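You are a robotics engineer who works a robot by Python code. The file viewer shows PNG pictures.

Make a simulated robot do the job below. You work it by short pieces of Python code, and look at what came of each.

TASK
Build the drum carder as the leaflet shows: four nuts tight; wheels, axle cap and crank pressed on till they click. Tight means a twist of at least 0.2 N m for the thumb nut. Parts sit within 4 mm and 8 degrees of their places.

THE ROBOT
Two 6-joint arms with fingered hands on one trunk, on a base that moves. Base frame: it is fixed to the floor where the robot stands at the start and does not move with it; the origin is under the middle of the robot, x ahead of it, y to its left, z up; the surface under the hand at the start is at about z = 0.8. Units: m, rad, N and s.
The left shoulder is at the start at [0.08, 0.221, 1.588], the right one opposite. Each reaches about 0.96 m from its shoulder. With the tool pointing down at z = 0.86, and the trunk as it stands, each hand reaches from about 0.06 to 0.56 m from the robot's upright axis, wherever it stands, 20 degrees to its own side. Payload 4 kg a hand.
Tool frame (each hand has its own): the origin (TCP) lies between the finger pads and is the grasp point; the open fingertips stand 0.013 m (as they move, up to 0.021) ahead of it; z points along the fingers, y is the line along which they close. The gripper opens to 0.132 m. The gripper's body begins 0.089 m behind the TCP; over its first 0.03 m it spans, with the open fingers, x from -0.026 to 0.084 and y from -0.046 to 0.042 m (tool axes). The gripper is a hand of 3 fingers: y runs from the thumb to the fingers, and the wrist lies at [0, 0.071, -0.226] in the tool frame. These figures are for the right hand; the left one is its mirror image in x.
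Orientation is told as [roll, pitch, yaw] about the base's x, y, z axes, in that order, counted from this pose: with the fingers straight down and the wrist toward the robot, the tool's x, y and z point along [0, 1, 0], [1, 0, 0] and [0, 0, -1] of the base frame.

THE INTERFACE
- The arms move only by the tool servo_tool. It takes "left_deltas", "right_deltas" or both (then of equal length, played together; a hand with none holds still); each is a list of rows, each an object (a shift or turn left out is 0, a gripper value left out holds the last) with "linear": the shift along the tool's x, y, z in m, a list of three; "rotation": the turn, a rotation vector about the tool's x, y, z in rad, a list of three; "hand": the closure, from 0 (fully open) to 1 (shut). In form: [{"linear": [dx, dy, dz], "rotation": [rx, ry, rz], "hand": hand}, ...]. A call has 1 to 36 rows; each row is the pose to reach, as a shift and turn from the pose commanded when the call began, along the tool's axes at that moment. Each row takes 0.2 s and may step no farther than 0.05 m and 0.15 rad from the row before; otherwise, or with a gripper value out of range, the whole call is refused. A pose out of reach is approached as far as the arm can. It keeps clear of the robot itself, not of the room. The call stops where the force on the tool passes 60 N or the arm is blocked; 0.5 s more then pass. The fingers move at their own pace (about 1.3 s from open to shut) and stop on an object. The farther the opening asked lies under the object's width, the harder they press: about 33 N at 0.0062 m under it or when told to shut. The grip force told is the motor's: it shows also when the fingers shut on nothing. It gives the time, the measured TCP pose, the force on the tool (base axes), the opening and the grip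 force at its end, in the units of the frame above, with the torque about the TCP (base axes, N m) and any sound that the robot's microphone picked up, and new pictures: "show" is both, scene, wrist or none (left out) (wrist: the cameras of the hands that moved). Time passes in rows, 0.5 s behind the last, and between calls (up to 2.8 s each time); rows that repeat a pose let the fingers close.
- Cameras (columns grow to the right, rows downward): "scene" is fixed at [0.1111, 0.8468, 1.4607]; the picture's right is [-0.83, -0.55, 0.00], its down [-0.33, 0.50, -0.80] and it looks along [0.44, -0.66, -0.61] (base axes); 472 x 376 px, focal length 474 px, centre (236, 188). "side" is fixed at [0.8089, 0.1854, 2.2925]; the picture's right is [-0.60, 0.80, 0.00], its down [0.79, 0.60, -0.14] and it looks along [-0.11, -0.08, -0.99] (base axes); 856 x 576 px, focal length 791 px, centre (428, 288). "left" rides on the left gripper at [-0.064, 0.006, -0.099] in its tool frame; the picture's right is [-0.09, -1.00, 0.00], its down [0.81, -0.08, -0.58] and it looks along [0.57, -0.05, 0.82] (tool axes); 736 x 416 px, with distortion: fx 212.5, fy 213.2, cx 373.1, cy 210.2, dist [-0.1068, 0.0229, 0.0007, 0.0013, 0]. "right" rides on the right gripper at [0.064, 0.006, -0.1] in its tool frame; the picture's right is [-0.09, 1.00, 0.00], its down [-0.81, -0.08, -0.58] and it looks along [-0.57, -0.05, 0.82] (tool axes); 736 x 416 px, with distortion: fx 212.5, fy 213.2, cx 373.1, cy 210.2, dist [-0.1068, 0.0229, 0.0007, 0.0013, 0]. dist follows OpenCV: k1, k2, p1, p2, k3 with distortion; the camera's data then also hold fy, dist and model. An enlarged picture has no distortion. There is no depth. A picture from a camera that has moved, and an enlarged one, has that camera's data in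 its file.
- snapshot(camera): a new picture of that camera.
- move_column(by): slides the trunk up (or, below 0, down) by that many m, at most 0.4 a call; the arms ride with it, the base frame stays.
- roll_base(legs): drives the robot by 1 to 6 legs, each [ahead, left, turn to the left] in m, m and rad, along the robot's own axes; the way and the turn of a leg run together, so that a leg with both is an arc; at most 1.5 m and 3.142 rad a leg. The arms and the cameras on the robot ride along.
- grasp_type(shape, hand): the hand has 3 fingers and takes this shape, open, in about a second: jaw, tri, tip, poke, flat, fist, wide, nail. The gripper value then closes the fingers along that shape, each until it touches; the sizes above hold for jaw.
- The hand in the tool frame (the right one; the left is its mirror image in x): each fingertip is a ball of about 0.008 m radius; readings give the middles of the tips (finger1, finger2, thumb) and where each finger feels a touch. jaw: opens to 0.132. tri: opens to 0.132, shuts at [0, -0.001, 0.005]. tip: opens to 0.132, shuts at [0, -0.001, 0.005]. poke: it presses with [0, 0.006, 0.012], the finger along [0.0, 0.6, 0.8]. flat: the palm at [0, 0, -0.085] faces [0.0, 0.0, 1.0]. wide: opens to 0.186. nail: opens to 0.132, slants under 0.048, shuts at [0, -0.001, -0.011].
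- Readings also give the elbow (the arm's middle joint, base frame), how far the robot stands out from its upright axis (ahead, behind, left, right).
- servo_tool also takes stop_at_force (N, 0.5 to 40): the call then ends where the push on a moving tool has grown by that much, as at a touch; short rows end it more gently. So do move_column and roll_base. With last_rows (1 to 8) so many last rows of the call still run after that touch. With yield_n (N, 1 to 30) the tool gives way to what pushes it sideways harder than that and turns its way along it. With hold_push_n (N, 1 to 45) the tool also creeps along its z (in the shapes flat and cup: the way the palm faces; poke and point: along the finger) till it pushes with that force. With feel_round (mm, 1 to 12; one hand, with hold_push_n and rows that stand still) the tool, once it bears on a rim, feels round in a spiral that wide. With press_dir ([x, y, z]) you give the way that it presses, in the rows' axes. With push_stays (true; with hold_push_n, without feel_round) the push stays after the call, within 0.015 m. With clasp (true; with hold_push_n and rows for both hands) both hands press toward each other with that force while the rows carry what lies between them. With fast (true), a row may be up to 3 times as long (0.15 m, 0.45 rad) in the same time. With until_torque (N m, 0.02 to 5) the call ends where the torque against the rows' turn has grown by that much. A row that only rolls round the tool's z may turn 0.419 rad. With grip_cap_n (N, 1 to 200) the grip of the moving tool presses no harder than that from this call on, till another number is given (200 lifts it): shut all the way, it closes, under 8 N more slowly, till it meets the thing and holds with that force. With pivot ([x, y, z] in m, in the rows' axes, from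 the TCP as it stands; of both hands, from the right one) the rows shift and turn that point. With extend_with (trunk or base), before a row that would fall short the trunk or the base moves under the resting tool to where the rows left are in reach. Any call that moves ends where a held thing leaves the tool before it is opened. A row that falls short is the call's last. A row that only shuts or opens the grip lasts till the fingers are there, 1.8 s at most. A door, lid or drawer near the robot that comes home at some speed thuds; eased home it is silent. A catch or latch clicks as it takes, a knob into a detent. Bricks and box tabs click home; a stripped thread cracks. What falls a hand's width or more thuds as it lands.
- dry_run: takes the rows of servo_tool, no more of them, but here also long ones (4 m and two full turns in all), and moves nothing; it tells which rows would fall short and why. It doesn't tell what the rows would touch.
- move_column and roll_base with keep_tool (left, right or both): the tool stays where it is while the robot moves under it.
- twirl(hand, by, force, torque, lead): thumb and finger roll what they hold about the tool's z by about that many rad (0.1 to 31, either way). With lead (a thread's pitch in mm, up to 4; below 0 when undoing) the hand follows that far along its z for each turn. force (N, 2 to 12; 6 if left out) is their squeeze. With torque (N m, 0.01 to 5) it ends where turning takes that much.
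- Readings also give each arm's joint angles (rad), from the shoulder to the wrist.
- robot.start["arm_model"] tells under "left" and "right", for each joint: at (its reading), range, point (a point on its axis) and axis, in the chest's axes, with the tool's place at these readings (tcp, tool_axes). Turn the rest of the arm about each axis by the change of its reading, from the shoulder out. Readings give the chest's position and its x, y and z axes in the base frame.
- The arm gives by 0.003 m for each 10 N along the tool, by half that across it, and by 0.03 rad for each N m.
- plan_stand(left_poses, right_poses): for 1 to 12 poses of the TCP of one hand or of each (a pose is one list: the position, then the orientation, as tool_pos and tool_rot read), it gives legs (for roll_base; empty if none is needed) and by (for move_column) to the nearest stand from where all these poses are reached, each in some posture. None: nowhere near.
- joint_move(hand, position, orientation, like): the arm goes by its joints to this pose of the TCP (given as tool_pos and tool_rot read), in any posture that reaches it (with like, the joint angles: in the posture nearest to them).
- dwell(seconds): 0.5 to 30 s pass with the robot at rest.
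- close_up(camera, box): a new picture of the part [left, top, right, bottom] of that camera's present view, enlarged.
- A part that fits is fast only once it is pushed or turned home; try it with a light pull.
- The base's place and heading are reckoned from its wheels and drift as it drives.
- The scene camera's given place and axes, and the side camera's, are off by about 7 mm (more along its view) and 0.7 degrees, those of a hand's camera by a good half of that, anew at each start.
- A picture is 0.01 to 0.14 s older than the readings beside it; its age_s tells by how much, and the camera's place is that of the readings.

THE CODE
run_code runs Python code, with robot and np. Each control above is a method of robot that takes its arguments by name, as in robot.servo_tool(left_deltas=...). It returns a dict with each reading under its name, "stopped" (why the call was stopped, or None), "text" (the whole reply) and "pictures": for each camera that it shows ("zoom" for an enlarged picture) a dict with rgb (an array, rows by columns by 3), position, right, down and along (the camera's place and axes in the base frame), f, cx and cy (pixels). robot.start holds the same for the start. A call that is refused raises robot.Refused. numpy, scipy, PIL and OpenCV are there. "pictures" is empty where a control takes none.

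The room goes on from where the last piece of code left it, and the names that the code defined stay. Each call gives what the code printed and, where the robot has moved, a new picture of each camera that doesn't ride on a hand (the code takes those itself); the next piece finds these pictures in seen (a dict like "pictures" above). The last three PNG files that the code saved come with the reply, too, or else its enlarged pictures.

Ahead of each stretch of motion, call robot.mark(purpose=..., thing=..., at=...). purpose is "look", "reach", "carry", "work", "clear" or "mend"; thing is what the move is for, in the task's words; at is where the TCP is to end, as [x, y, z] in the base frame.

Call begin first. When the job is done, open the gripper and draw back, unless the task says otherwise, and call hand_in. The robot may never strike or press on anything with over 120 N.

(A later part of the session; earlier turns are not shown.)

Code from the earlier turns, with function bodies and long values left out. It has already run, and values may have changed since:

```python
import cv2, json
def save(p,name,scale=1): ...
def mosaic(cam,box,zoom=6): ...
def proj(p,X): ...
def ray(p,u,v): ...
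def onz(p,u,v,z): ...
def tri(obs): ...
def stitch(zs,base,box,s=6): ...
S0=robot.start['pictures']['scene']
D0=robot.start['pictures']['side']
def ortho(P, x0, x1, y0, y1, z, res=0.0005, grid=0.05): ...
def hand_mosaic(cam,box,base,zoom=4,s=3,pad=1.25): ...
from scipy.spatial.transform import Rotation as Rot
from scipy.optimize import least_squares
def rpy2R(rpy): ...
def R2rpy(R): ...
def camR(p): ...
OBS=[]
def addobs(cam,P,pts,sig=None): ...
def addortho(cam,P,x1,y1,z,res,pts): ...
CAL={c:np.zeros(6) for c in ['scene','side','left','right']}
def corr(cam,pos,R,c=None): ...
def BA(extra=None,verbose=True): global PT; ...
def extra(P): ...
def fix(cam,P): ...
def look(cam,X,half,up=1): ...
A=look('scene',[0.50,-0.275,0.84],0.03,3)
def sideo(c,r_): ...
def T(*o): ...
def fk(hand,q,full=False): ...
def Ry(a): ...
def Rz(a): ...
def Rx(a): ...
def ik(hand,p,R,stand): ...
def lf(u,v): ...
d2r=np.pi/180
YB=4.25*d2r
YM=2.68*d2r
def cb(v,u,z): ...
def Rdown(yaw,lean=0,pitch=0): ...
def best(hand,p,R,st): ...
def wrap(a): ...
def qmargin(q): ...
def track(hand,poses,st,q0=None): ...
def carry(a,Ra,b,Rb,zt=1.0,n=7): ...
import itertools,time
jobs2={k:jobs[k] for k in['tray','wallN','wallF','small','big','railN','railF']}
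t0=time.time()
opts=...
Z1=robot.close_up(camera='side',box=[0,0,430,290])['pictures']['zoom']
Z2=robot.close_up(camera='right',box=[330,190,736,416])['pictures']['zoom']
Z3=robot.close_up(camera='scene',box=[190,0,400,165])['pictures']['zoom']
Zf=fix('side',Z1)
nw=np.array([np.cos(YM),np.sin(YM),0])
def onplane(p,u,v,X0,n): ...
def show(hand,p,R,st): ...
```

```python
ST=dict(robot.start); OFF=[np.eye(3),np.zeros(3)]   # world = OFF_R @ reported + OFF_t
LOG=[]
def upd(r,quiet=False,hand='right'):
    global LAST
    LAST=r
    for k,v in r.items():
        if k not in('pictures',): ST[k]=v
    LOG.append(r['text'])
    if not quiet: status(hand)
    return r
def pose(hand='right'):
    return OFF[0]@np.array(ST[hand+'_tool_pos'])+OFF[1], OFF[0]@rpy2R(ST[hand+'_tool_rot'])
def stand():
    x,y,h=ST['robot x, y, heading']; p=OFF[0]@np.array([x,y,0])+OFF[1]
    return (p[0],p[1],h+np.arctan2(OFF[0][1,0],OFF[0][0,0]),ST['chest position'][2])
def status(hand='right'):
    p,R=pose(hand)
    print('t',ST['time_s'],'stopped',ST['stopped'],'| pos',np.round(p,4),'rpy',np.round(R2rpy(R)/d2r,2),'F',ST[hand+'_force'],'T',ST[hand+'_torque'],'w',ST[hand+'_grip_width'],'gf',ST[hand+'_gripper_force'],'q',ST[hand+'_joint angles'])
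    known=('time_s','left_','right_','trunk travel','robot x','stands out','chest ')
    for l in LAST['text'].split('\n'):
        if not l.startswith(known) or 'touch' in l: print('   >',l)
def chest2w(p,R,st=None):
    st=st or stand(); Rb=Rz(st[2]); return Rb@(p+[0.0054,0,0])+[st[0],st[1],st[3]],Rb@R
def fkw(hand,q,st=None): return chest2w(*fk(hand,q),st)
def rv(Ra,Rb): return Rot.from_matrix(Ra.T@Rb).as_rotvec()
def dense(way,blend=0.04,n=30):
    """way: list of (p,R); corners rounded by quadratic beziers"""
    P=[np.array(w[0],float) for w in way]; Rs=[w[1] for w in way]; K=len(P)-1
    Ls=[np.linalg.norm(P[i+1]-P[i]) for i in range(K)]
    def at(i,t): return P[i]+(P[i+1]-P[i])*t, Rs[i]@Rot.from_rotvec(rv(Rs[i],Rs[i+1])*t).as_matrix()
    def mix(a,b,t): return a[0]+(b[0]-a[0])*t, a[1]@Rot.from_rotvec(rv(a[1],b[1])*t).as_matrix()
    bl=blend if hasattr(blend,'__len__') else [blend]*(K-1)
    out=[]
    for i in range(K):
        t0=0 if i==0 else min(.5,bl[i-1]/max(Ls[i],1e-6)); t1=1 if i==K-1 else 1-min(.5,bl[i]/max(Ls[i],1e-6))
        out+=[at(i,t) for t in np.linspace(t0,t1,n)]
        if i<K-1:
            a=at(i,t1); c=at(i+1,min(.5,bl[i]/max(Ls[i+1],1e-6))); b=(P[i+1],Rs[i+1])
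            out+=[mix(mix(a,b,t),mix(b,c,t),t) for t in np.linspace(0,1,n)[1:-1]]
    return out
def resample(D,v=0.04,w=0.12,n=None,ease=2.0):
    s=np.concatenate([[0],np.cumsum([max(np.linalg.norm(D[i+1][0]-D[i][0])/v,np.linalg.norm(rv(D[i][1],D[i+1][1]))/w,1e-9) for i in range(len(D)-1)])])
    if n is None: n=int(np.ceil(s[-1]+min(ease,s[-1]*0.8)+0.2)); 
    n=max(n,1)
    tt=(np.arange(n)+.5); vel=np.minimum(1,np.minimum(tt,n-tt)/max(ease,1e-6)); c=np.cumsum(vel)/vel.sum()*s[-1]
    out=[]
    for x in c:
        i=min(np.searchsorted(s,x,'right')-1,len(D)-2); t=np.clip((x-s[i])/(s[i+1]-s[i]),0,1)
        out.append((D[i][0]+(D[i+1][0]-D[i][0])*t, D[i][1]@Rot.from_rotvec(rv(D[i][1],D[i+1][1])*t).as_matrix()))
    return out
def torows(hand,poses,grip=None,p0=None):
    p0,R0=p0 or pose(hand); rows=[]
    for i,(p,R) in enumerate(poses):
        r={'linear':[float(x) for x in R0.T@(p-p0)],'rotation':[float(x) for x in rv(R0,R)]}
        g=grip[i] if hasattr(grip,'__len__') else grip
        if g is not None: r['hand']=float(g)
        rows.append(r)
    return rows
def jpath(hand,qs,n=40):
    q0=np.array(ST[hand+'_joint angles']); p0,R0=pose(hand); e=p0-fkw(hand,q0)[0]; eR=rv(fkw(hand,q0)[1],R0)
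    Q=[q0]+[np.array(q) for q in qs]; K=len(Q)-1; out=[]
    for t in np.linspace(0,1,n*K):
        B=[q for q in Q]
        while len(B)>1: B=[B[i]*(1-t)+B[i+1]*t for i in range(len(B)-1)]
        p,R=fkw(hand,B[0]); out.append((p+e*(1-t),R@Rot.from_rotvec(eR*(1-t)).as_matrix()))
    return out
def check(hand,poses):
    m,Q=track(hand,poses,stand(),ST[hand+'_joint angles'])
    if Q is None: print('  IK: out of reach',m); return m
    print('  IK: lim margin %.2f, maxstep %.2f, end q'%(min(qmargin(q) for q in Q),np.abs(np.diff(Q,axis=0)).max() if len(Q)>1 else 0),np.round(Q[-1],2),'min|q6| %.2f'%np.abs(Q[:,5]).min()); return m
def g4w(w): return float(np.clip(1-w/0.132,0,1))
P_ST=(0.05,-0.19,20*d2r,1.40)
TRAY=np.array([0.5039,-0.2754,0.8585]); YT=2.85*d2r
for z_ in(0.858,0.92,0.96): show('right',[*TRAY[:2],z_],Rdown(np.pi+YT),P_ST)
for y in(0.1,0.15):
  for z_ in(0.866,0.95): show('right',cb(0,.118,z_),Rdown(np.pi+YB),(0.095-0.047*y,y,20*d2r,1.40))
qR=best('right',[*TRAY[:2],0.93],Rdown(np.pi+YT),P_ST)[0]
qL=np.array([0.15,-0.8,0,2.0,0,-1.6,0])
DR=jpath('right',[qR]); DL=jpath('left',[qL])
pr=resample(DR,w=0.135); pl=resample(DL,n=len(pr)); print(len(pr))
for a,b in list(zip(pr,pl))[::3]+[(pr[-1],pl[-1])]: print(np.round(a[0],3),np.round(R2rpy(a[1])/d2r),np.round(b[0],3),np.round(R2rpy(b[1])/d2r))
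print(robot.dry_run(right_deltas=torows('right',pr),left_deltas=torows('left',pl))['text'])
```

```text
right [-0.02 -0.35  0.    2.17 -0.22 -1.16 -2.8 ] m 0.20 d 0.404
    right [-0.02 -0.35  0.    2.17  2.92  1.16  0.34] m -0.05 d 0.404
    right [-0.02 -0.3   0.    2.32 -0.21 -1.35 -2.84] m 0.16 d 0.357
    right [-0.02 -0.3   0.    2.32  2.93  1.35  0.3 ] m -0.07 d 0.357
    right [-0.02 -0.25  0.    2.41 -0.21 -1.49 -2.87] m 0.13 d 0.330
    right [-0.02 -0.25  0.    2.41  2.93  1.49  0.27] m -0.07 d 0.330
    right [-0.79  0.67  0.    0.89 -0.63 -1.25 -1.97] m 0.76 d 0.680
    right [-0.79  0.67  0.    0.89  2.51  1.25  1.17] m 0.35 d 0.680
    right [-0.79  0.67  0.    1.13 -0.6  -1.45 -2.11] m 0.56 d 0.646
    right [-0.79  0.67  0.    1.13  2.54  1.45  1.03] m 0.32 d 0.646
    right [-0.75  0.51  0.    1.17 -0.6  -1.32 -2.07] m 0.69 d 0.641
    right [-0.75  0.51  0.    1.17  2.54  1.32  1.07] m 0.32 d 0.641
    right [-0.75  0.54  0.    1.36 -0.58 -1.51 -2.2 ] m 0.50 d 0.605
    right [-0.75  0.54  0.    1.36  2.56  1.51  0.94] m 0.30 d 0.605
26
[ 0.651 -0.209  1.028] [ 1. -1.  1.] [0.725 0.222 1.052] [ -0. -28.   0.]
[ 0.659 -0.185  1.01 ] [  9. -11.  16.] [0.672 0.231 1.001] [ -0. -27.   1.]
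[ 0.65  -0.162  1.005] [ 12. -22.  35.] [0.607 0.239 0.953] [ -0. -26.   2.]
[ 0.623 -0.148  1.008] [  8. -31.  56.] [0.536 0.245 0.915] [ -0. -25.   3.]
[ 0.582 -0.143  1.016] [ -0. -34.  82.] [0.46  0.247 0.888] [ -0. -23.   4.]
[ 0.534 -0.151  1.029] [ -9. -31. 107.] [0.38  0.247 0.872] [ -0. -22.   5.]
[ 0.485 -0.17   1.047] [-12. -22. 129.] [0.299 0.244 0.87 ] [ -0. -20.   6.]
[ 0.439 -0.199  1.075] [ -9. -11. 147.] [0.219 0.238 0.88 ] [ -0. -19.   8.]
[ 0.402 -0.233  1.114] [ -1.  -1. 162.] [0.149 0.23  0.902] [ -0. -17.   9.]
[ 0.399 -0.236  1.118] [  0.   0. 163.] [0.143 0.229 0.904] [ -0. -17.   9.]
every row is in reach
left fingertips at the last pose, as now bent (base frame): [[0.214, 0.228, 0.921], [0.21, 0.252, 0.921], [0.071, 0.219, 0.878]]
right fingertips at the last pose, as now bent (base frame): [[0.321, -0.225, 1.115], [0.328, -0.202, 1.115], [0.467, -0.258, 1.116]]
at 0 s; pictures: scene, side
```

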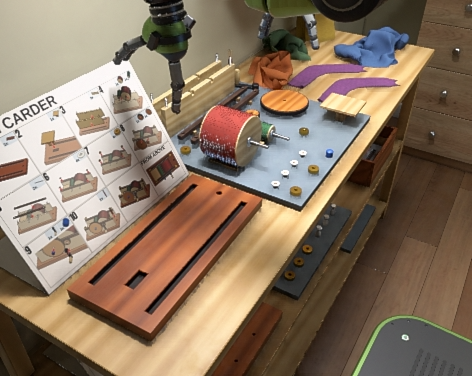

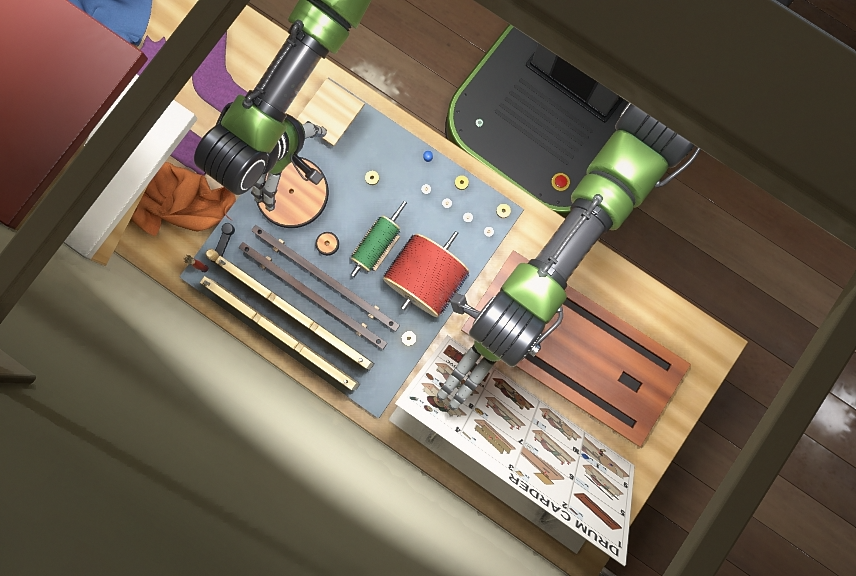

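```python
pL,RL=fkw('left',qL); pL=pL+[0,0.01,0.02]
DL=dense([pose('left'),([0.36,0.24,0.99],Rdown(0.08,0,0.35)),(pL,RL)],0.15)
print(np.round(R2rpy(Rdown(0.08,0,0.35)),2))
if R2rpy(Rdown(0.08,0,0.35))[1]>0:
    DL=dense([pose('left'),([0.36,0.24,0.99],Rdown(0.08,0,-0.38)),(pL,RL)],0.15)
pl=resample(DL,n=len(pr)); check('left',pl)
rowsR=torows('right',pr,0.08); rowsL=torows('left',pl)
d=robot.dry_run(right_deltas=rowsR,left_deltas=rowsL)['text']; print(d)
if d.startswith('every row'):
    robot.mark(purpose='reach',thing='feed tray',at=[0.504,-0.275,0.859])
    r=upd(robot.servo_tool(right_deltas=rowsR,left_deltas=rowsL,show='wrist')); status('left')
    print(r['text'])
    save(r['pictures']['right'],'a.png',1.5)
```

```text
[-0.    0.35  0.08]
  IK: lim margin -0.05, maxstep 0.11, end q [ 0.3  -0.82  0.    2.07 -0.06 -1.65 -0.14] min|q6| 1.65
left hand would fall short: row 8, 9, 10, 11, 12, 13, 14, 15, 25, 26 (row 8: joint 5 at its end (1 is at the shoulder); short by 0.025 m and 0.017 rad; no clear posture reaches the last pose from here; it does with the base 0.1 m ahead and 0.0 to the left; it does with the tool turned by [-0.035, 0.262, 0.0] rad about the base axes; with extend_with the robot looks for a place from which the rows are in reach)
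left fingertips at the last pose, as now bent (base frame): [[0.214, 0.238, 0.941], [0.21, 0.262, 0.941], [0.071, 0.229, 0.898]]
right fingertips at the last pose, as now bent (base frame): [[0.321, -0.225, 1.115], [0.328, -0.202, 1.115], [0.467, -0.258, 1.116]]
at 0 s; pictures: scene, side
```

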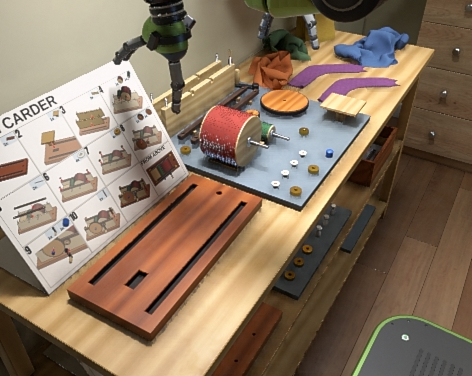

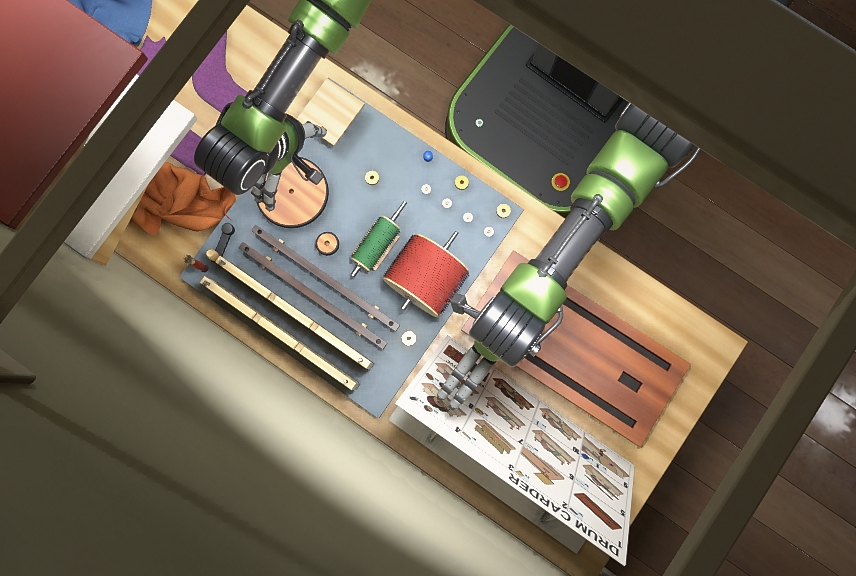

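```python
DL=jpath('left',[[0.05,-0.1,0,2.05,0,-1.8,0],qL])
pl=resample(DL,n=len(pr)); check('left',pl)
print([tuple(np.round(p[0][[0,2]],2).tolist()) for p in pl[::2]])
rowsR=torows('right',pr,0.08); rowsL=torows('left',pl)
d=robot.dry_run(right_deltas=rowsR,left_deltas=rowsL)['text']; print(d)
if d.startswith('every row') and min(p[0][2] for p in pl if p[0][0]>0.3)>0.93:
    robot.mark(purpose='reach',thing='feed tray',at=[0.504,-0.275,0.859])
    r=upd(robot.servo_tool(right_deltas=rowsR,left_deltas=rowsL,show='wrist')); status('left')
    print(r['text'])
    save(r['pictures']['right'],'a.png',1.5)
```

```text
IK: lim margin 0.20, maxstep 0.13, end q [ 0.15 -0.8   0.    2.    0.   -1.6   0.  ] min|q6| 1.60
[(0.72, 1.05), (0.68, 1.04), (0.63, 1.02), (0.59, 1.01), (0.54, 1.0), (0.49, 0.98), (0.44, 0.97), (0.39, 0.95), (0.34, 0.94), (0.29, 0.93), (0.24, 0.92), (0.19, 0.91), (0.15, 0.9)]
every row is in reach
left fingertips at the last pose, as now bent (base frame): [[0.214, 0.228, 0.921], [0.21, 0.252, 0.921], [0.071, 0.219, 0.878]]
right fingertips at the last pose, as now bent (base frame): [[0.321, -0.225, 1.115], [0.328, -0.202, 1.115], [0.467, -0.258, 1.116]]
t 5.8 stopped None | pos [ 0.3952 -0.2347  1.1194] rpy [-1.1000e-01  1.1000e-01  1.6272e+02] F [0.7, 0.6, 0.0] T [-0.01, -0.01, -0.03] w 0.1213 gf 0.1 q [-0.024, -0.295, 0.0, 2.356, -0.209, -1.391, -2.85]
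   > left joints allow a turn about the tool's z of: [1.92, 0.0]
   > right joints allow a turn about the tool's z of: [1.047, 0.0]
t 5.8 stopped None | pos [0.1392 0.2293 0.9022] rpy [ -0.11 -17.48   8.54] F [0.6, -0.7, 0.3] T [0.03, -0.02, -0.05] w 0.132 gf 0.0 q [0.141, -0.805, 0.0, 2.0, 0.005, -1.588, 0.005]
   > left joints allow a turn about the tool's z of: [1.92, 0.0]
   > right joints allow a turn about the tool's z of: [1.047, 0.0]
time_s: 5.8
left_tool_pos: [0.1392, 0.2293, 0.9022]
left_tool_rot: [-0.002, -0.305, 0.149]
left_force: [0.6, -0.7, 0.3]
left_torque: [0.03, -0.02, -0.05]
left_grip_width: 0.132
left_gripper_force: 0.0
left_shape: jaw
left_fingertips: [[-0.0119, 0.0741, 0.0054], [0.0122, 0.0745, 0.0059], [0.0, -0.0749, 0.0045]]
left_joint angles: [0.141, -0.805, 0.0, 2.0, 0.005, -1.588, 0.005]
left_elbow: [-0.1585, 0.1868, 1.2995]
right_tool_pos: [0.3952, -0.2347, 1.1194]
right_tool_rot: [-0.002, 0.002, 2.84]
right_force: [0.7, 0.6, 0.0]
right_torque: [-0.01, -0.01, -0.03]
right_grip_width: 0.1213
right_gripper_force: 0.1
right_shape: jaw
right_fingertips: [[0.0119, 0.0677, 0.0051], [-0.0121, 0.0679, 0.0066], [0.0001, -0.0697, 0.0042]]
right_joint angles: [-0.024, -0.295, 0.0, 2.356, -0.209, -1.391, -2.85]
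right_elbow: [0.0098, -0.2238, 1.2165]
left joints allow a turn about the tool's z of: [1.92, 0.0]
right joints allow a turn about the tool's z of: [1.047, 0.0]
trunk travel left (down, up): [-0.84, 0.0]
robot x, y, heading: [0.0007, -0.001, 0.002]
stands out: [0.475, 0.29, 0.302, 0.322]
chest position: [-0.0006, -0.0003, 1.5874]
chest axes: [[1.0, 0.0, -0.0001], [0.0, 1.0, 0.0001], [0.0001, -0.0001, 1.0]]
at 6 s; pictures: scene, side, a.png
```

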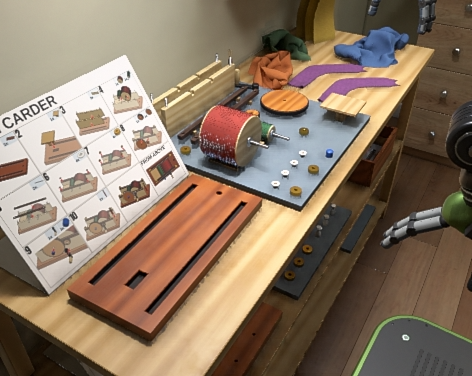

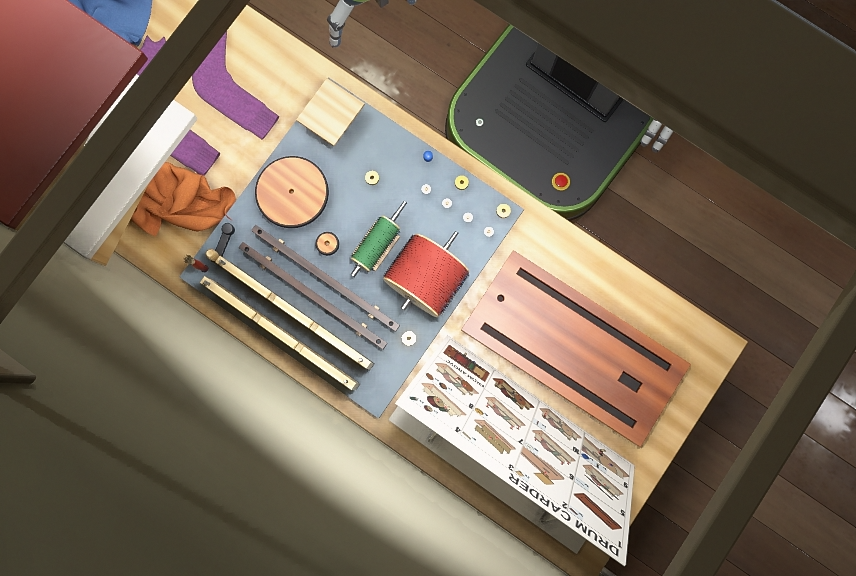

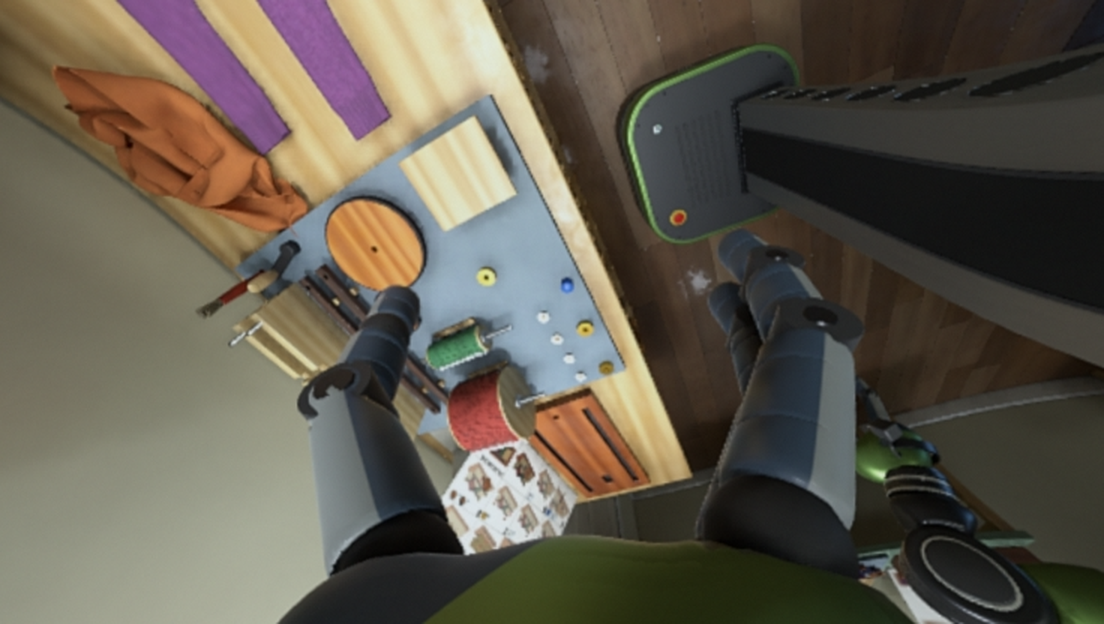

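```python
def fix(cam,P):
    Q=dict(P); p,R=corr(cam,np.array(P['position']),camR(P))
    Q['raw']=(np.array(P['position']),camR(P))
    if cam in('left','right'): p=OFF[0]@p+OFF[1]; R=OFF[0]@R
    Q['position']=p; Q['right'],Q['down'],Q['along']=R.T; Q['cam']=cam
    return Q
_base={}
def basepic(cam):
    if cam=='scene': return S0
    if cam=='side': return D0
    if _base.get(cam,(None,))[0]!=len(LOG): _base[cam]=(len(LOG),robot.snapshot(camera=cam)['pictures'][cam])
    return _base[cam][1]
def look(cam,X,half,up=1):
    base=basepic(cam)
    B=fix(cam,base); u,v=proj(B,X); H,W=base['rgb'].shape[:2]
    d=(np.asarray(X)-B['position'])@B['along']
    h=max(half*B['f']/d,H/12); w=h*W/H
    h=min(h,H/2); w=min(w,W/2)
    u=np.clip(u,w,W-w); v=np.clip(v,h,H-h)
    z=robot.close_up(camera=cam,box=[float(u-w),float(v-h),float(u+w),float(v+h)])['pictures']['zoom']
    Z=fix(cam,z)
    if up!=1:
        Z['rgb']=cv2.resize(Z['rgb'],None,fx=up,fy=up,interpolation=cv2.INTER_CUBIC)
        for k in('f','cx','cy'): Z[k]=Z[k]*up
        if 'fy' in Z: Z['fy']=Z['fy']*up
    return Z
TS=300
def tile(cam,X,half=0.012,e1=None,e2=None,label='',gam=0.8,marks=None):
    """plane patch centred on X; e1=image right, e2=image down"""
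    X=np.array(X,float); Z=look(cam,X,half)
    if e1 is None: e1,e2=np.array([0,-1,0.]),np.array([-1,0,0.])
    if isinstance(e1,str):
        d=X-Z['position']; d/=np.linalg.norm(d); e1=np.cross(d,[0,0,1.]); e1/=np.linalg.norm(e1); e2=np.cross(d,e1)
    g=(np.arange(TS)-TS/2)*2*half/TS; a,b=np.meshgrid(g,g)
    uv=proj(Z,X+a[...,None]*e1+b[...,None]*e2)-.5
    im=cv2.remap(Z['rgb'],uv[...,0].astype(np.float32),uv[...,1].astype(np.float32),cv2.INTER_CUBIC)
    im=(255*(im/255.)**gam).astype(np.uint8).copy(); c=TS//2
    for s in(-1,1):
        cv2.line(im,(c+s*4,c),(c+s*14,c),(0,255,0),1); cv2.line(im,(c,c+s*4),(c,c+s*14),(0,255,0),1)
    cv2.putText(im,label,(3,14),0,0.5,(255,255,0),1); im[0]=255; im[:,0]=255
    t=dict(Z=Z,X=X,e1=e1,e2=e2,half=half,im=im,label=label)
    for M in (marks or []):
        for k in range(len(M)-1): cv2.line(im,tuple(np.int32(np.round(t2px(t,M[k])*16))),tuple(np.int32(np.round(t2px(t,M[k+1])*16))),(0,255,255),1,cv2.LINE_AA,4)
    return t
def t2px(t,Y):
    n=np.cross(t['e1'],t['e2']); c=t['Z']['position']; d=np.asarray(Y)-c; Q=c+d*((t['X']-c)@n)/(d@n)-t['X']
    return np.array([Q@t['e1'],Q@t['e2']])*TS/2/t['half']+TS/2
def sheet(ts,name='a.png',cols=4):
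    global TL; TL=ts
    rows=(len(ts)+cols-1)//cols; S=np.zeros((rows*TS,min(cols,len(ts))*TS,3),np.uint8)
    for i,t in enumerate(ts): S[i//cols*TS:(i//cols+1)*TS,i%cols*TS:(i%cols+1)*TS]=t['im']; t['o']=(i%cols*TS,i//cols*TS)
    save(S,name); return ts
def clk(u,v,ts=None):
    """sheet pixel -> (camera,u,v) observation, and plane point"""
    for t in (ts or TL):
        if 0<=u-t['o'][0]<TS and 0<=v-t['o'][1]<TS:
            k=2*t['half']/TS; Y=t['X']+(u-t['o'][0]-TS/2)*k*t['e1']+(v-t['o'][1]-TS/2)*k*t['e2']
            return t,Y
def ob(u,v,ts=None):
    t,Y=clk(u,v,ts); return (t['Z'],*proj(t['Z'],Y))
def addclick(n,u,v,ts=None):
    t,Y=clk(u,v,ts); Z=t['Z']; d=camR(Z).T@(Y-Z['position'])
    OBS.append((Z['cam'],Z['raw'][0],Z['raw'][1],d/np.linalg.norm(d),n,1.5/Z['f']))
nm=['bigw','nutB','nutC','nutD','W4','W1','matNL','matNR','hole','bNR','mNR','hub']
sheet([tile('right',PT[n],0.015,label=n) for n in nm]);
nm2=['sF_RF','sN_RN','hole','bNR','bFR','sF_LN','sN_LN','mNR']
TL1=TL
TL2=sheet([tile('side',PT[n],0.012,label=n) for n in nm2],'b.png')
```

```text
at 6 s; pictures: a.png, b.png
```

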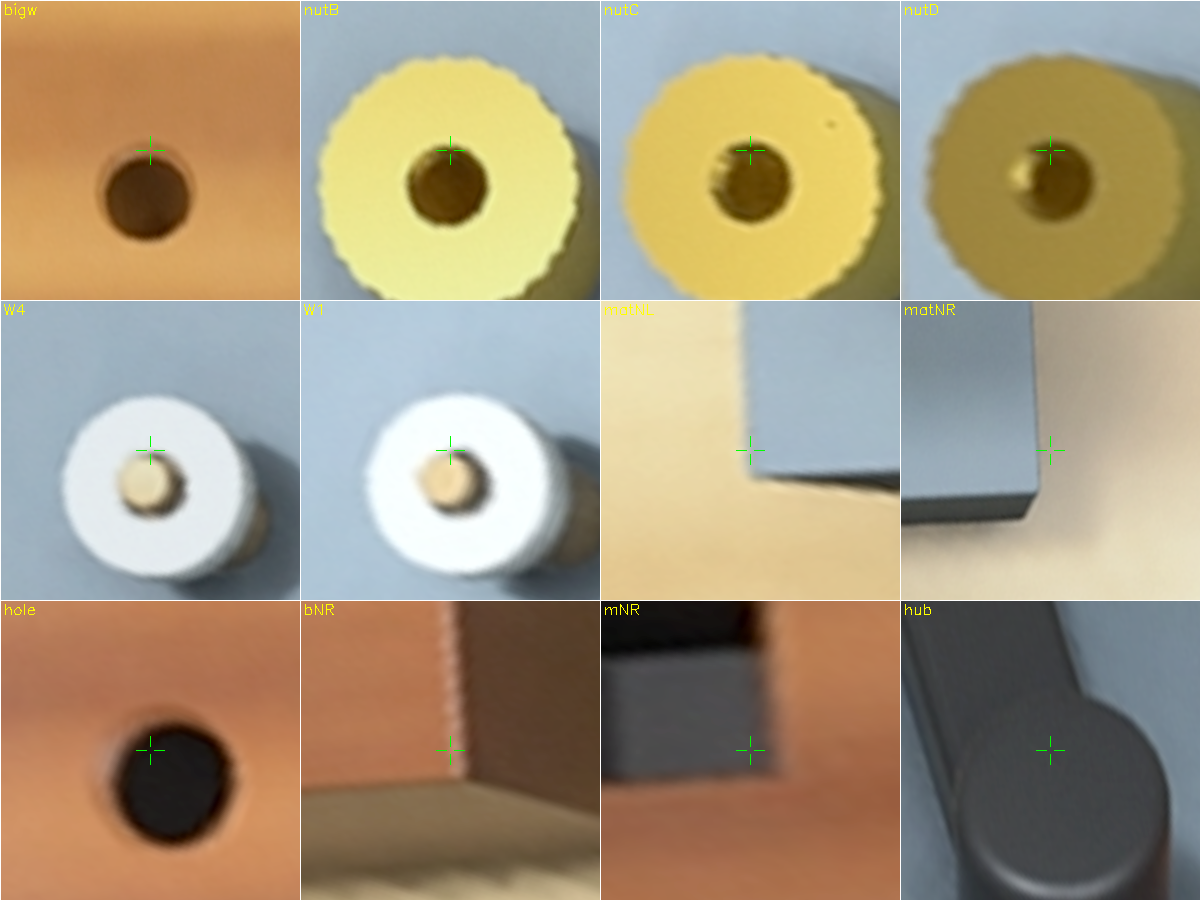

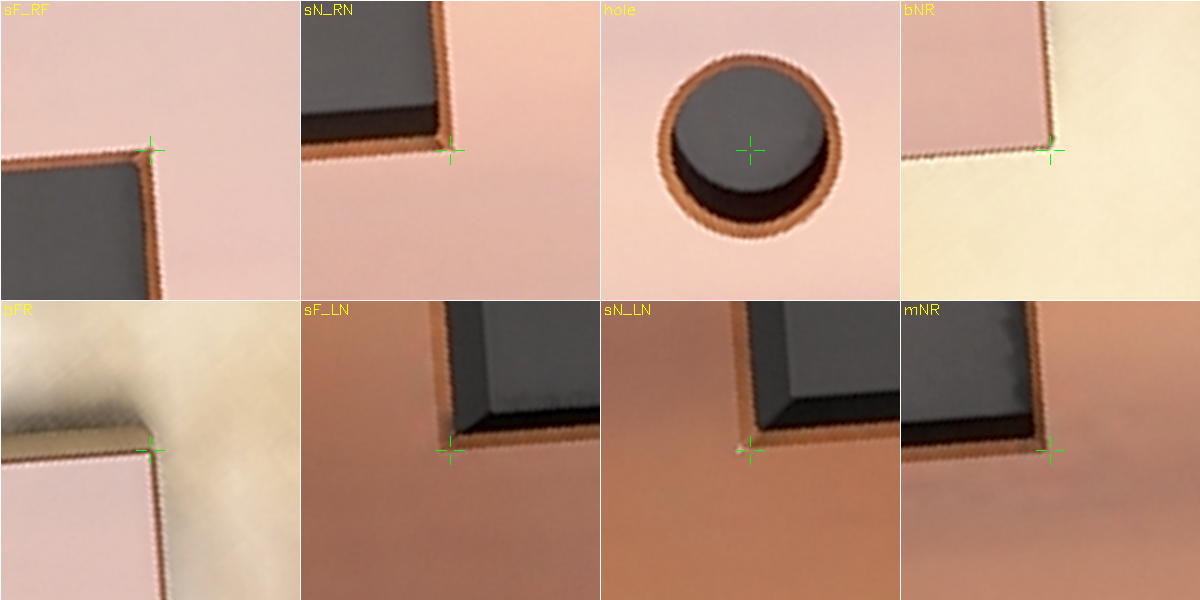

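```python
for n,u,v in[('bigw',146,192),('nutB',448,185),('nutC',750,182),('nutD',1052,181),('W4',146,482),('W1',447,481),('matNL',749,475),('matNR',1040,491),('hole',162,778),('bNR',463,778),('hub',1060,797)]: addclick(n,u,v,TL1)
for n,u,v in[('sF_RF',152,148),('sN_RN',452,150),('hole',750,146),('sF_LN',438,452),('sN_LN',739,451)]: addclick(n,u,v,TL2)
VSTAND={}   # view key -> stand id
STANDS={0:np.zeros(3)}; SCEN={0:np.zeros(3)}; CUR=[0]
def vkey(o): return (o[0],)+tuple(np.round(o[1],4))
def standT(s,x):
    R=Rz(x[2]); c=SCEN[s]; return R, c-R@c+np.array([x[0],x[1],0])
XOBS=[]
def BA(extra=None,verbose=True):
    global PT
    cams=list(CAL); names=sorted({o[4] for o in OBS}); views=sorted({vkey(o) for o in OBS if o[0] in('left','right')})
    for v in views: VSTAND.setdefault(v,CUR[0])
    sts=[s for s in STANDS if s!=0]
    for n in names:
        if n not in PT:
            A=np.zeros((3,3));b=np.zeros(3)
            for o in OBS:
                if o[4]==n:
                    p,R=corr(o[0],o[1],o[2]); d=R@o[3];M=np.eye(3)-np.outer(d,d);A+=M;b+=M@p
            PT[n]=np.linalg.solve(A+1e-9*np.eye(3),b)
    x0=np.concatenate([np.concatenate([CAL[c] for c in cams]),np.zeros(6*len(views)),np.ravel([STANDS[s] for s in sts]),np.ravel([PT[n] for n in names])])
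    i1=24+6*len(views); i2=i1+3*len(sts)
    groups={}
    for i,o in enumerate(OBS): groups.setdefault(vkey(o),[]).append(i)
    G=[(k,OBS[I[0]],np.array(I),np.array([names.index(OBS[i][4]) for i in I]),np.array([OBS[i][3][:2]/OBS[i][3][2] for i in I]),np.array([OBS[i][5] for i in I])) for k,I in groups.items()]
    def res(x):
        C={c:x[6*i:6*i+6] for i,c in enumerate(cams)}; X=x[i2:].reshape(-1,3); out=np.zeros((len(OBS),2)); V=x[24:i1].reshape(-1,6); SS=x[i1:i2].reshape(-1,3)
        for k,o,I,J,ab,sg in G:
            c=C[o[0]]
            if k in views: c=c+V[views.index(k)]
            p,R=corr(o[0],o[1],o[2],c)
            if VSTAND.get(k,0)!=0:
                Rs,ts=standT(VSTAND[k],SS[sts.index(VSTAND[k])]); p=Rs@p+ts; R=Rs@R
            d=(X[J]-p)@R; out[I]=(d[:,:2]/d[:,2:]-ab)/sg[:,None]
        out=list(out.ravel())
        for c in cams:
            s=(0.005,0.008) if c in('scene','side') else (0.003,0.005)
            out+=list(C[c][:3]/s[0])+list(C[c][3:]/s[1])
        out+=list((V/np.array([.0003]*3+[.001]*3)).ravel())+list((SS/np.array([.02,.02,.03])).ravel())
        if extra: out+=list(extra(dict(zip(names,X))))
        return np.array(out)
    s=least_squares(res,x0,loss='soft_l1',f_scale=2,x_scale=0.001,max_nfev=40)
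    for i,c in enumerate(cams): CAL[c]=s.x[6*i:6*i+6]
    for i,c in enumerate(sts): STANDS[c]=s.x[i1+3*i:i1+3*i+3]
    old=dict(PT); PT.update(zip(names,s.x[i2:].reshape(-1,3)))
    OFF[0],OFF[1]=standT(CUR[0],STANDS[CUR[0]])
    r=res(s.x); e=np.hypot(r[0:2*len(OBS):2],r[1:2*len(OBS):2])
    cov=np.linalg.pinv(s.jac.T@s.jac); sd=np.sqrt(np.diag(cov))
    if verbose:
        for i,c in enumerate(cams): print(c,np.round(CAL[c]*1e3,1),'+-',np.round(sd[6*i:6*i+6]*1e3,1))
        print('views',np.round(s.x[24:i1].reshape(-1,6)[-4:]*1e3,1).tolist())
        if sts: print('stand',CUR[0],np.round(STANDS[CUR[0]]*1e3,1),'+-',np.round(sd[i2-3:i2]*1e3,1))
        print('rms',np.sqrt((e**2).mean()).round(2),'worst',[(OBS[i][0],OBS[i][4],e[i].round(1)) for i in np.argsort(-e)[:4]])
        print('shift base',np.round((PT['hole']-old['hole'])*1e3,1),'mat',np.round((PT['bigw']-old['bigw'])*1e3,1))
_extra0=extra
def extra(P):
    o=_extra0(P)
    o+=[(np.mean([P[n][2] for n in['bFR','bNR','bNL','bFL']])-np.mean([P[n][2] for n in['matNL','matNR','matFL']])-0.008)/0.0005]
    return o
BA(extra)
print({k:np.round(PT[k],4).tolist() for k in['bFL','bNR','hole','matNL','trayFL','trayNL','trayNR','trayFR']})
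```

```text
scene [ 1.   5.1 -0.6 -5.5  1.8 -4.4] +- [3.1 2.8 3.1 1.4 2.2 2.1]
side [ 2.9  3.1  0.8 -5.7  0.8 -8.7] +- [3.8 3.2 3.4 2.1 2.5 2.5]
left [ 1.2 -3.4 -1.5 -3.8 -1.3  7.2] +- [1.6 1.6 2.  2.4 3.1 2.9]
right [-1.6  0.4 -3.1 -0.5 -0.4  3.4] +- [1.  1.5 1.7 2.2 2.3 2.4]
views [[0.0, -0.0, -0.0, -0.1, -0.1, 0.2], [-0.0, 0.0, -0.0, -0.2, 0.3, -0.6], [-0.0, -0.0, 0.0, 0.2, -0.3, 0.7]]
rms 0.54 worst [('scene', 'trayNL', np.float64(1.7)), ('scene', 'sN_RF', np.float64(1.6)), ('side', 'sF_LN', np.float64(1.4)), ('scene', 'bNR', np.float64(1.2))]
shift base [-0.9 -0.1  0.2] mat [-1.9  0.2  0.2]
{'bFL': [0.6476, 0.5582, 0.8199], 'bNR': [0.4961, 0.1558, 0.8196], 'hole': [0.5838, 0.192, 0.8199], 'matNL': [0.4186, 0.1247, 0.8122], 'trayFL': [0.5493, -0.2296, 0.8567], 'trayNL': [0.4499, -0.2338, 0.8581], 'trayNR': [0.4541, -0.3208, 0.8587], 'trayFR': [0.5528, -0.3163, 0.8591]}
at 6 s; pictures: none, as the robot has not moved
```

```python
def drive(x,y,h):
    s=stand(); d=(Rz(s[2]).T@np.array([x-s[0],y-s[1],0]))[:2]; th=h-s[2]
    if abs(th)<0.006: th=0.0
    M=np.eye(2) if th==0 else np.array([[np.sin(th),-(1-np.cos(th))],[1-np.cos(th),np.sin(th)]])/th
    a,l=np.linalg.solve(M,d)
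    r=upd(robot.roll_base(legs=[[float(a),float(l),float(th)]]))
    k=max(STANDS)+1; x_,y_,_=ST['robot x, y, heading']; SCEN[k]=np.array([x_,y_,0.])
    e=OFF[0]@SCEN[k]+OFF[1]-SCEN[k]; STANDS[k]=np.array([e[0],e[1],np.arctan2(OFF[0][1,0],OFF[0][0,0])]); CUR[0]=k
    print('stand',np.round(stand(),4)); return r
def column(z):
    r=upd(robot.move_column(by=float(z-ST['chest position'][2]))); print('chest',ST['chest position']); return r
robot.mark(purpose='reach',thing='feed tray',at=[0.502,-0.275,0.859])
drive(0.052,-0.19,20*d2r)
column(1.40)
r=robot.snapshot(camera='right'); save(r['pictures']['right'],'b.png',1.3)
nm=['nutB','nutC','nutD','W4','W1','matNL','bNR','smallw','trayFL','trayNL','trayNR','trayFR']
sheet([tile('right',PT[n],0.015,label=n) for n in nm]);
```

```text
t 8.0 stopped None | pos [ 0.5047 -0.2771  1.1196] rpy [-1.7000e-01 -6.0000e-02 -1.7745e+02] F [-0.6, -0.3, 0.4] T [0.01, -0.02, -0.02] w 0.1213 gf 0.0 q [-0.024, -0.293, 0.0, 2.354, -0.209, -1.393, -2.85]
stand [ 0.0542 -0.1864  0.345   1.5879]
t 10.9 stopped None | pos [ 0.5049 -0.2757  0.9331] rpy [-6.0000e-02  6.0000e-02 -1.7745e+02] F [-0.2, -0.4, -0.7] T [0.01, 0.0, 0.02] w 0.1213 gf 0.1 q [-0.023, -0.293, 0.0, 2.356, -0.209, -1.395, -2.85]
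chest [0.0523, -0.1887, 1.3998]
at 11 s; pictures: scene, side, b.png, a.png
```

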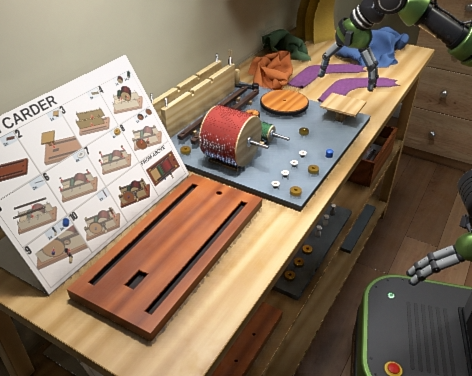

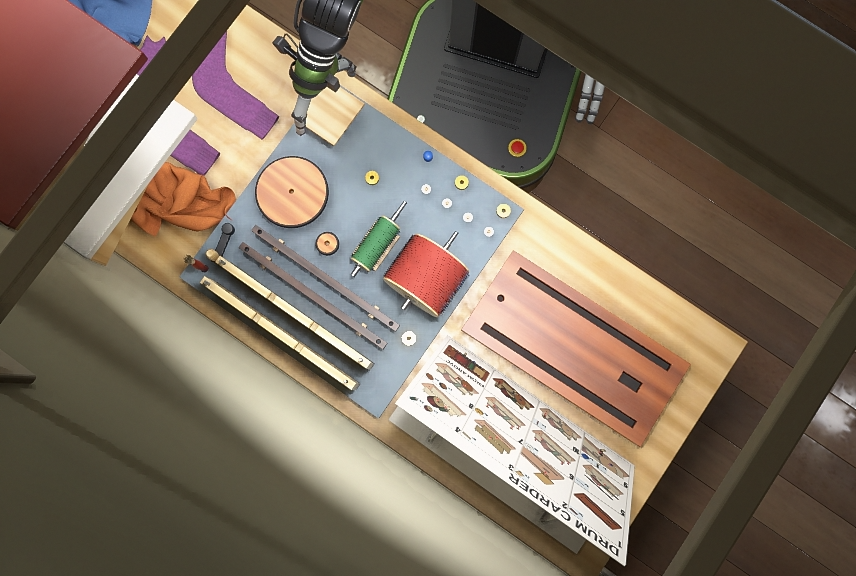

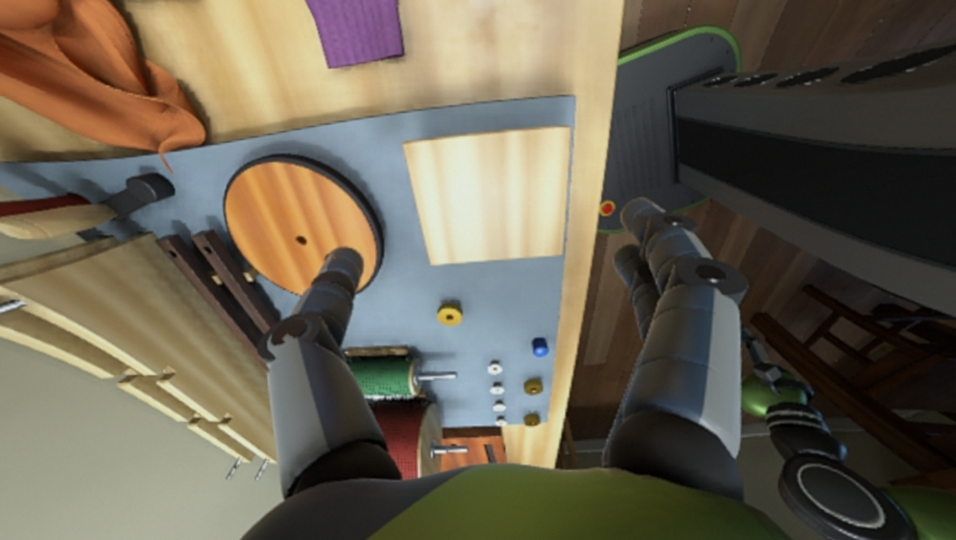

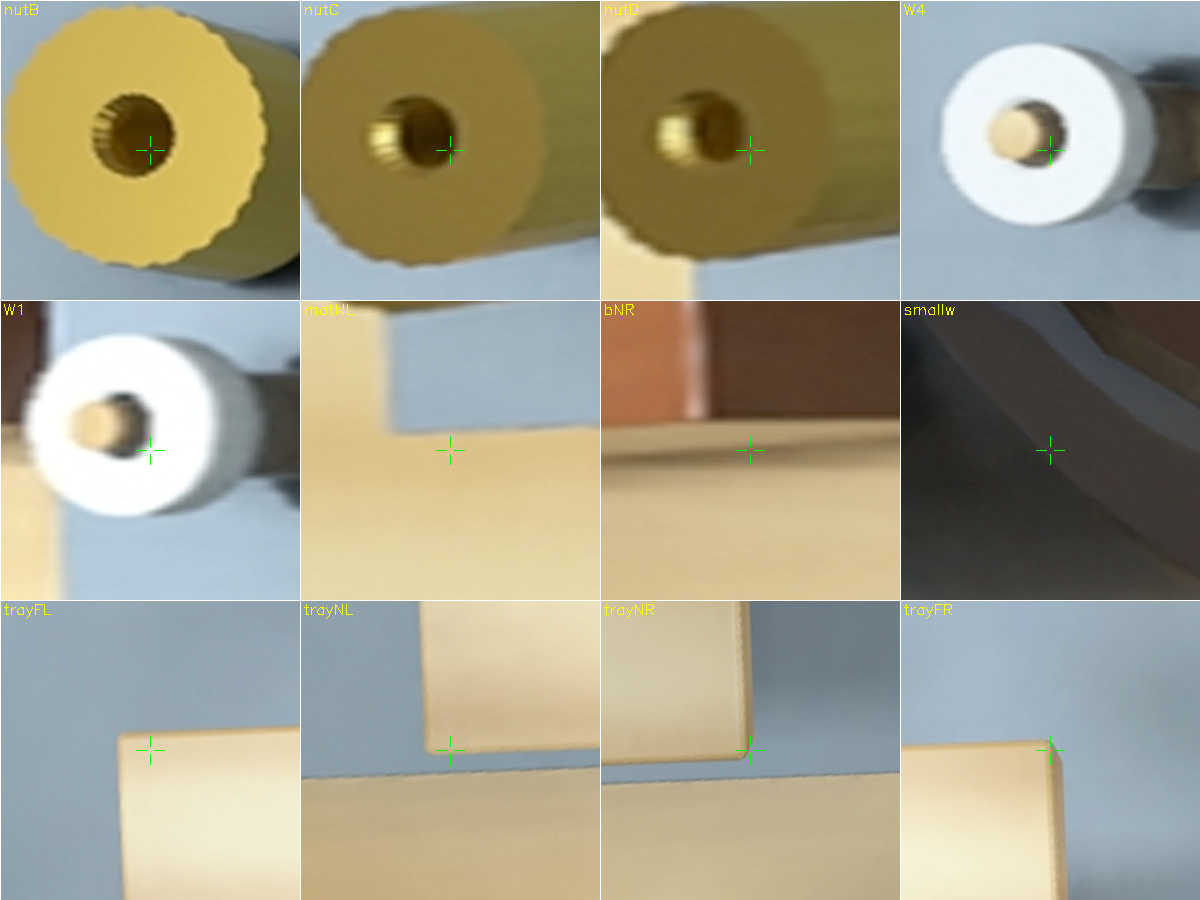

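```python
OBS[:]=[o for o in OBS if not o[4].startswith('tray')]
for n,u,v in[('nutB',133,135),('nutC',413,136),('nutD',703,130),('W4',1012,133),('W1',95,426),('matNL',388,433),('bNR',700,422),('trayFL',119,735),('trayNL',427,752),('trayNR',745,758),('trayFR',1051,741)]: addclick(n,u,v)
for n,(u,v) in dict(trayFL=(280,485),trayNL=(921,650),trayNR=(1120,410),trayFR=(501,254)).items():
    d=camR(A).T@ray(A,u+.5,v+.5); OBS.append(('scene',S0['position'],camR(S0),d,n,1.5/2841))
BA(extra)
print({k:np.round(PT[k],4).tolist() for k in['bFL','bNR','hole','matNL','trayFL','trayNL','trayNR','trayFR']})
p,R=pose()
save(look('side',p+[-0.04,0,0.1],0.14),'a.png'); save(look('scene',p+[0,0,0.04],0.11),'b.png',2)
```

```text
scene [ 1.3  2.9  1.6 -6.   2.3 -5.1] +- [3.1 2.7 3.  1.4 2.2 2.1]
side [ 1.9  2.2  3.5 -5.6  1.3 -8.8] +- [3.8 3.1 3.3 2.1 2.5 2.6]
left [ 1.4 -3.7 -2.7 -3.8 -1.1  7.1] +- [1.6 1.6 2.  2.4 3.1 2.9]
right [-2.1  1.  -2.9  0.5  0.1  3.3] +- [1.  1.5 1.8 1.9 2.3 2.5]
views [[0.0, -0.0, -0.0, -0.1, -0.0, 0.2], [-0.0, 0.1, -0.2, -0.9, 0.2, -0.5], [0.0, -0.1, 0.2, 0.7, -0.0, -0.0], [-0.0, -0.0, -0.0, 0.2, -0.2, 0.7]]
stand 1 [-1.  -3.7  6.4] +- [0.9 1.5 2.1]
rms 0.49 worst [('scene', 'sN_RF', np.float64(1.6)), ('side', 'sF_LN', np.float64(1.3)), ('side', 'sN_LN', np.float64(1.2)), ('scene', 'bFR', np.float64(1.2))]
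shift base [-0.3 -1.1  1.6] mat [-0.5  0.2  1.5]
{'bFL': [0.6471, 0.5562, 0.8215], 'bNR': [0.496, 0.1548, 0.8212], 'hole': [0.5834, 0.1909, 0.8214], 'matNL': [0.4187, 0.1238, 0.814], 'trayFL': [0.5496, -0.2288, 0.8598], 'trayNL': [0.4502, -0.2338, 0.8603], 'trayNR': [0.454, -0.3213, 0.8602], 'trayFR': [0.5537, -0.3167, 0.8602]}
at 11 s; pictures: a.png, b.png
```

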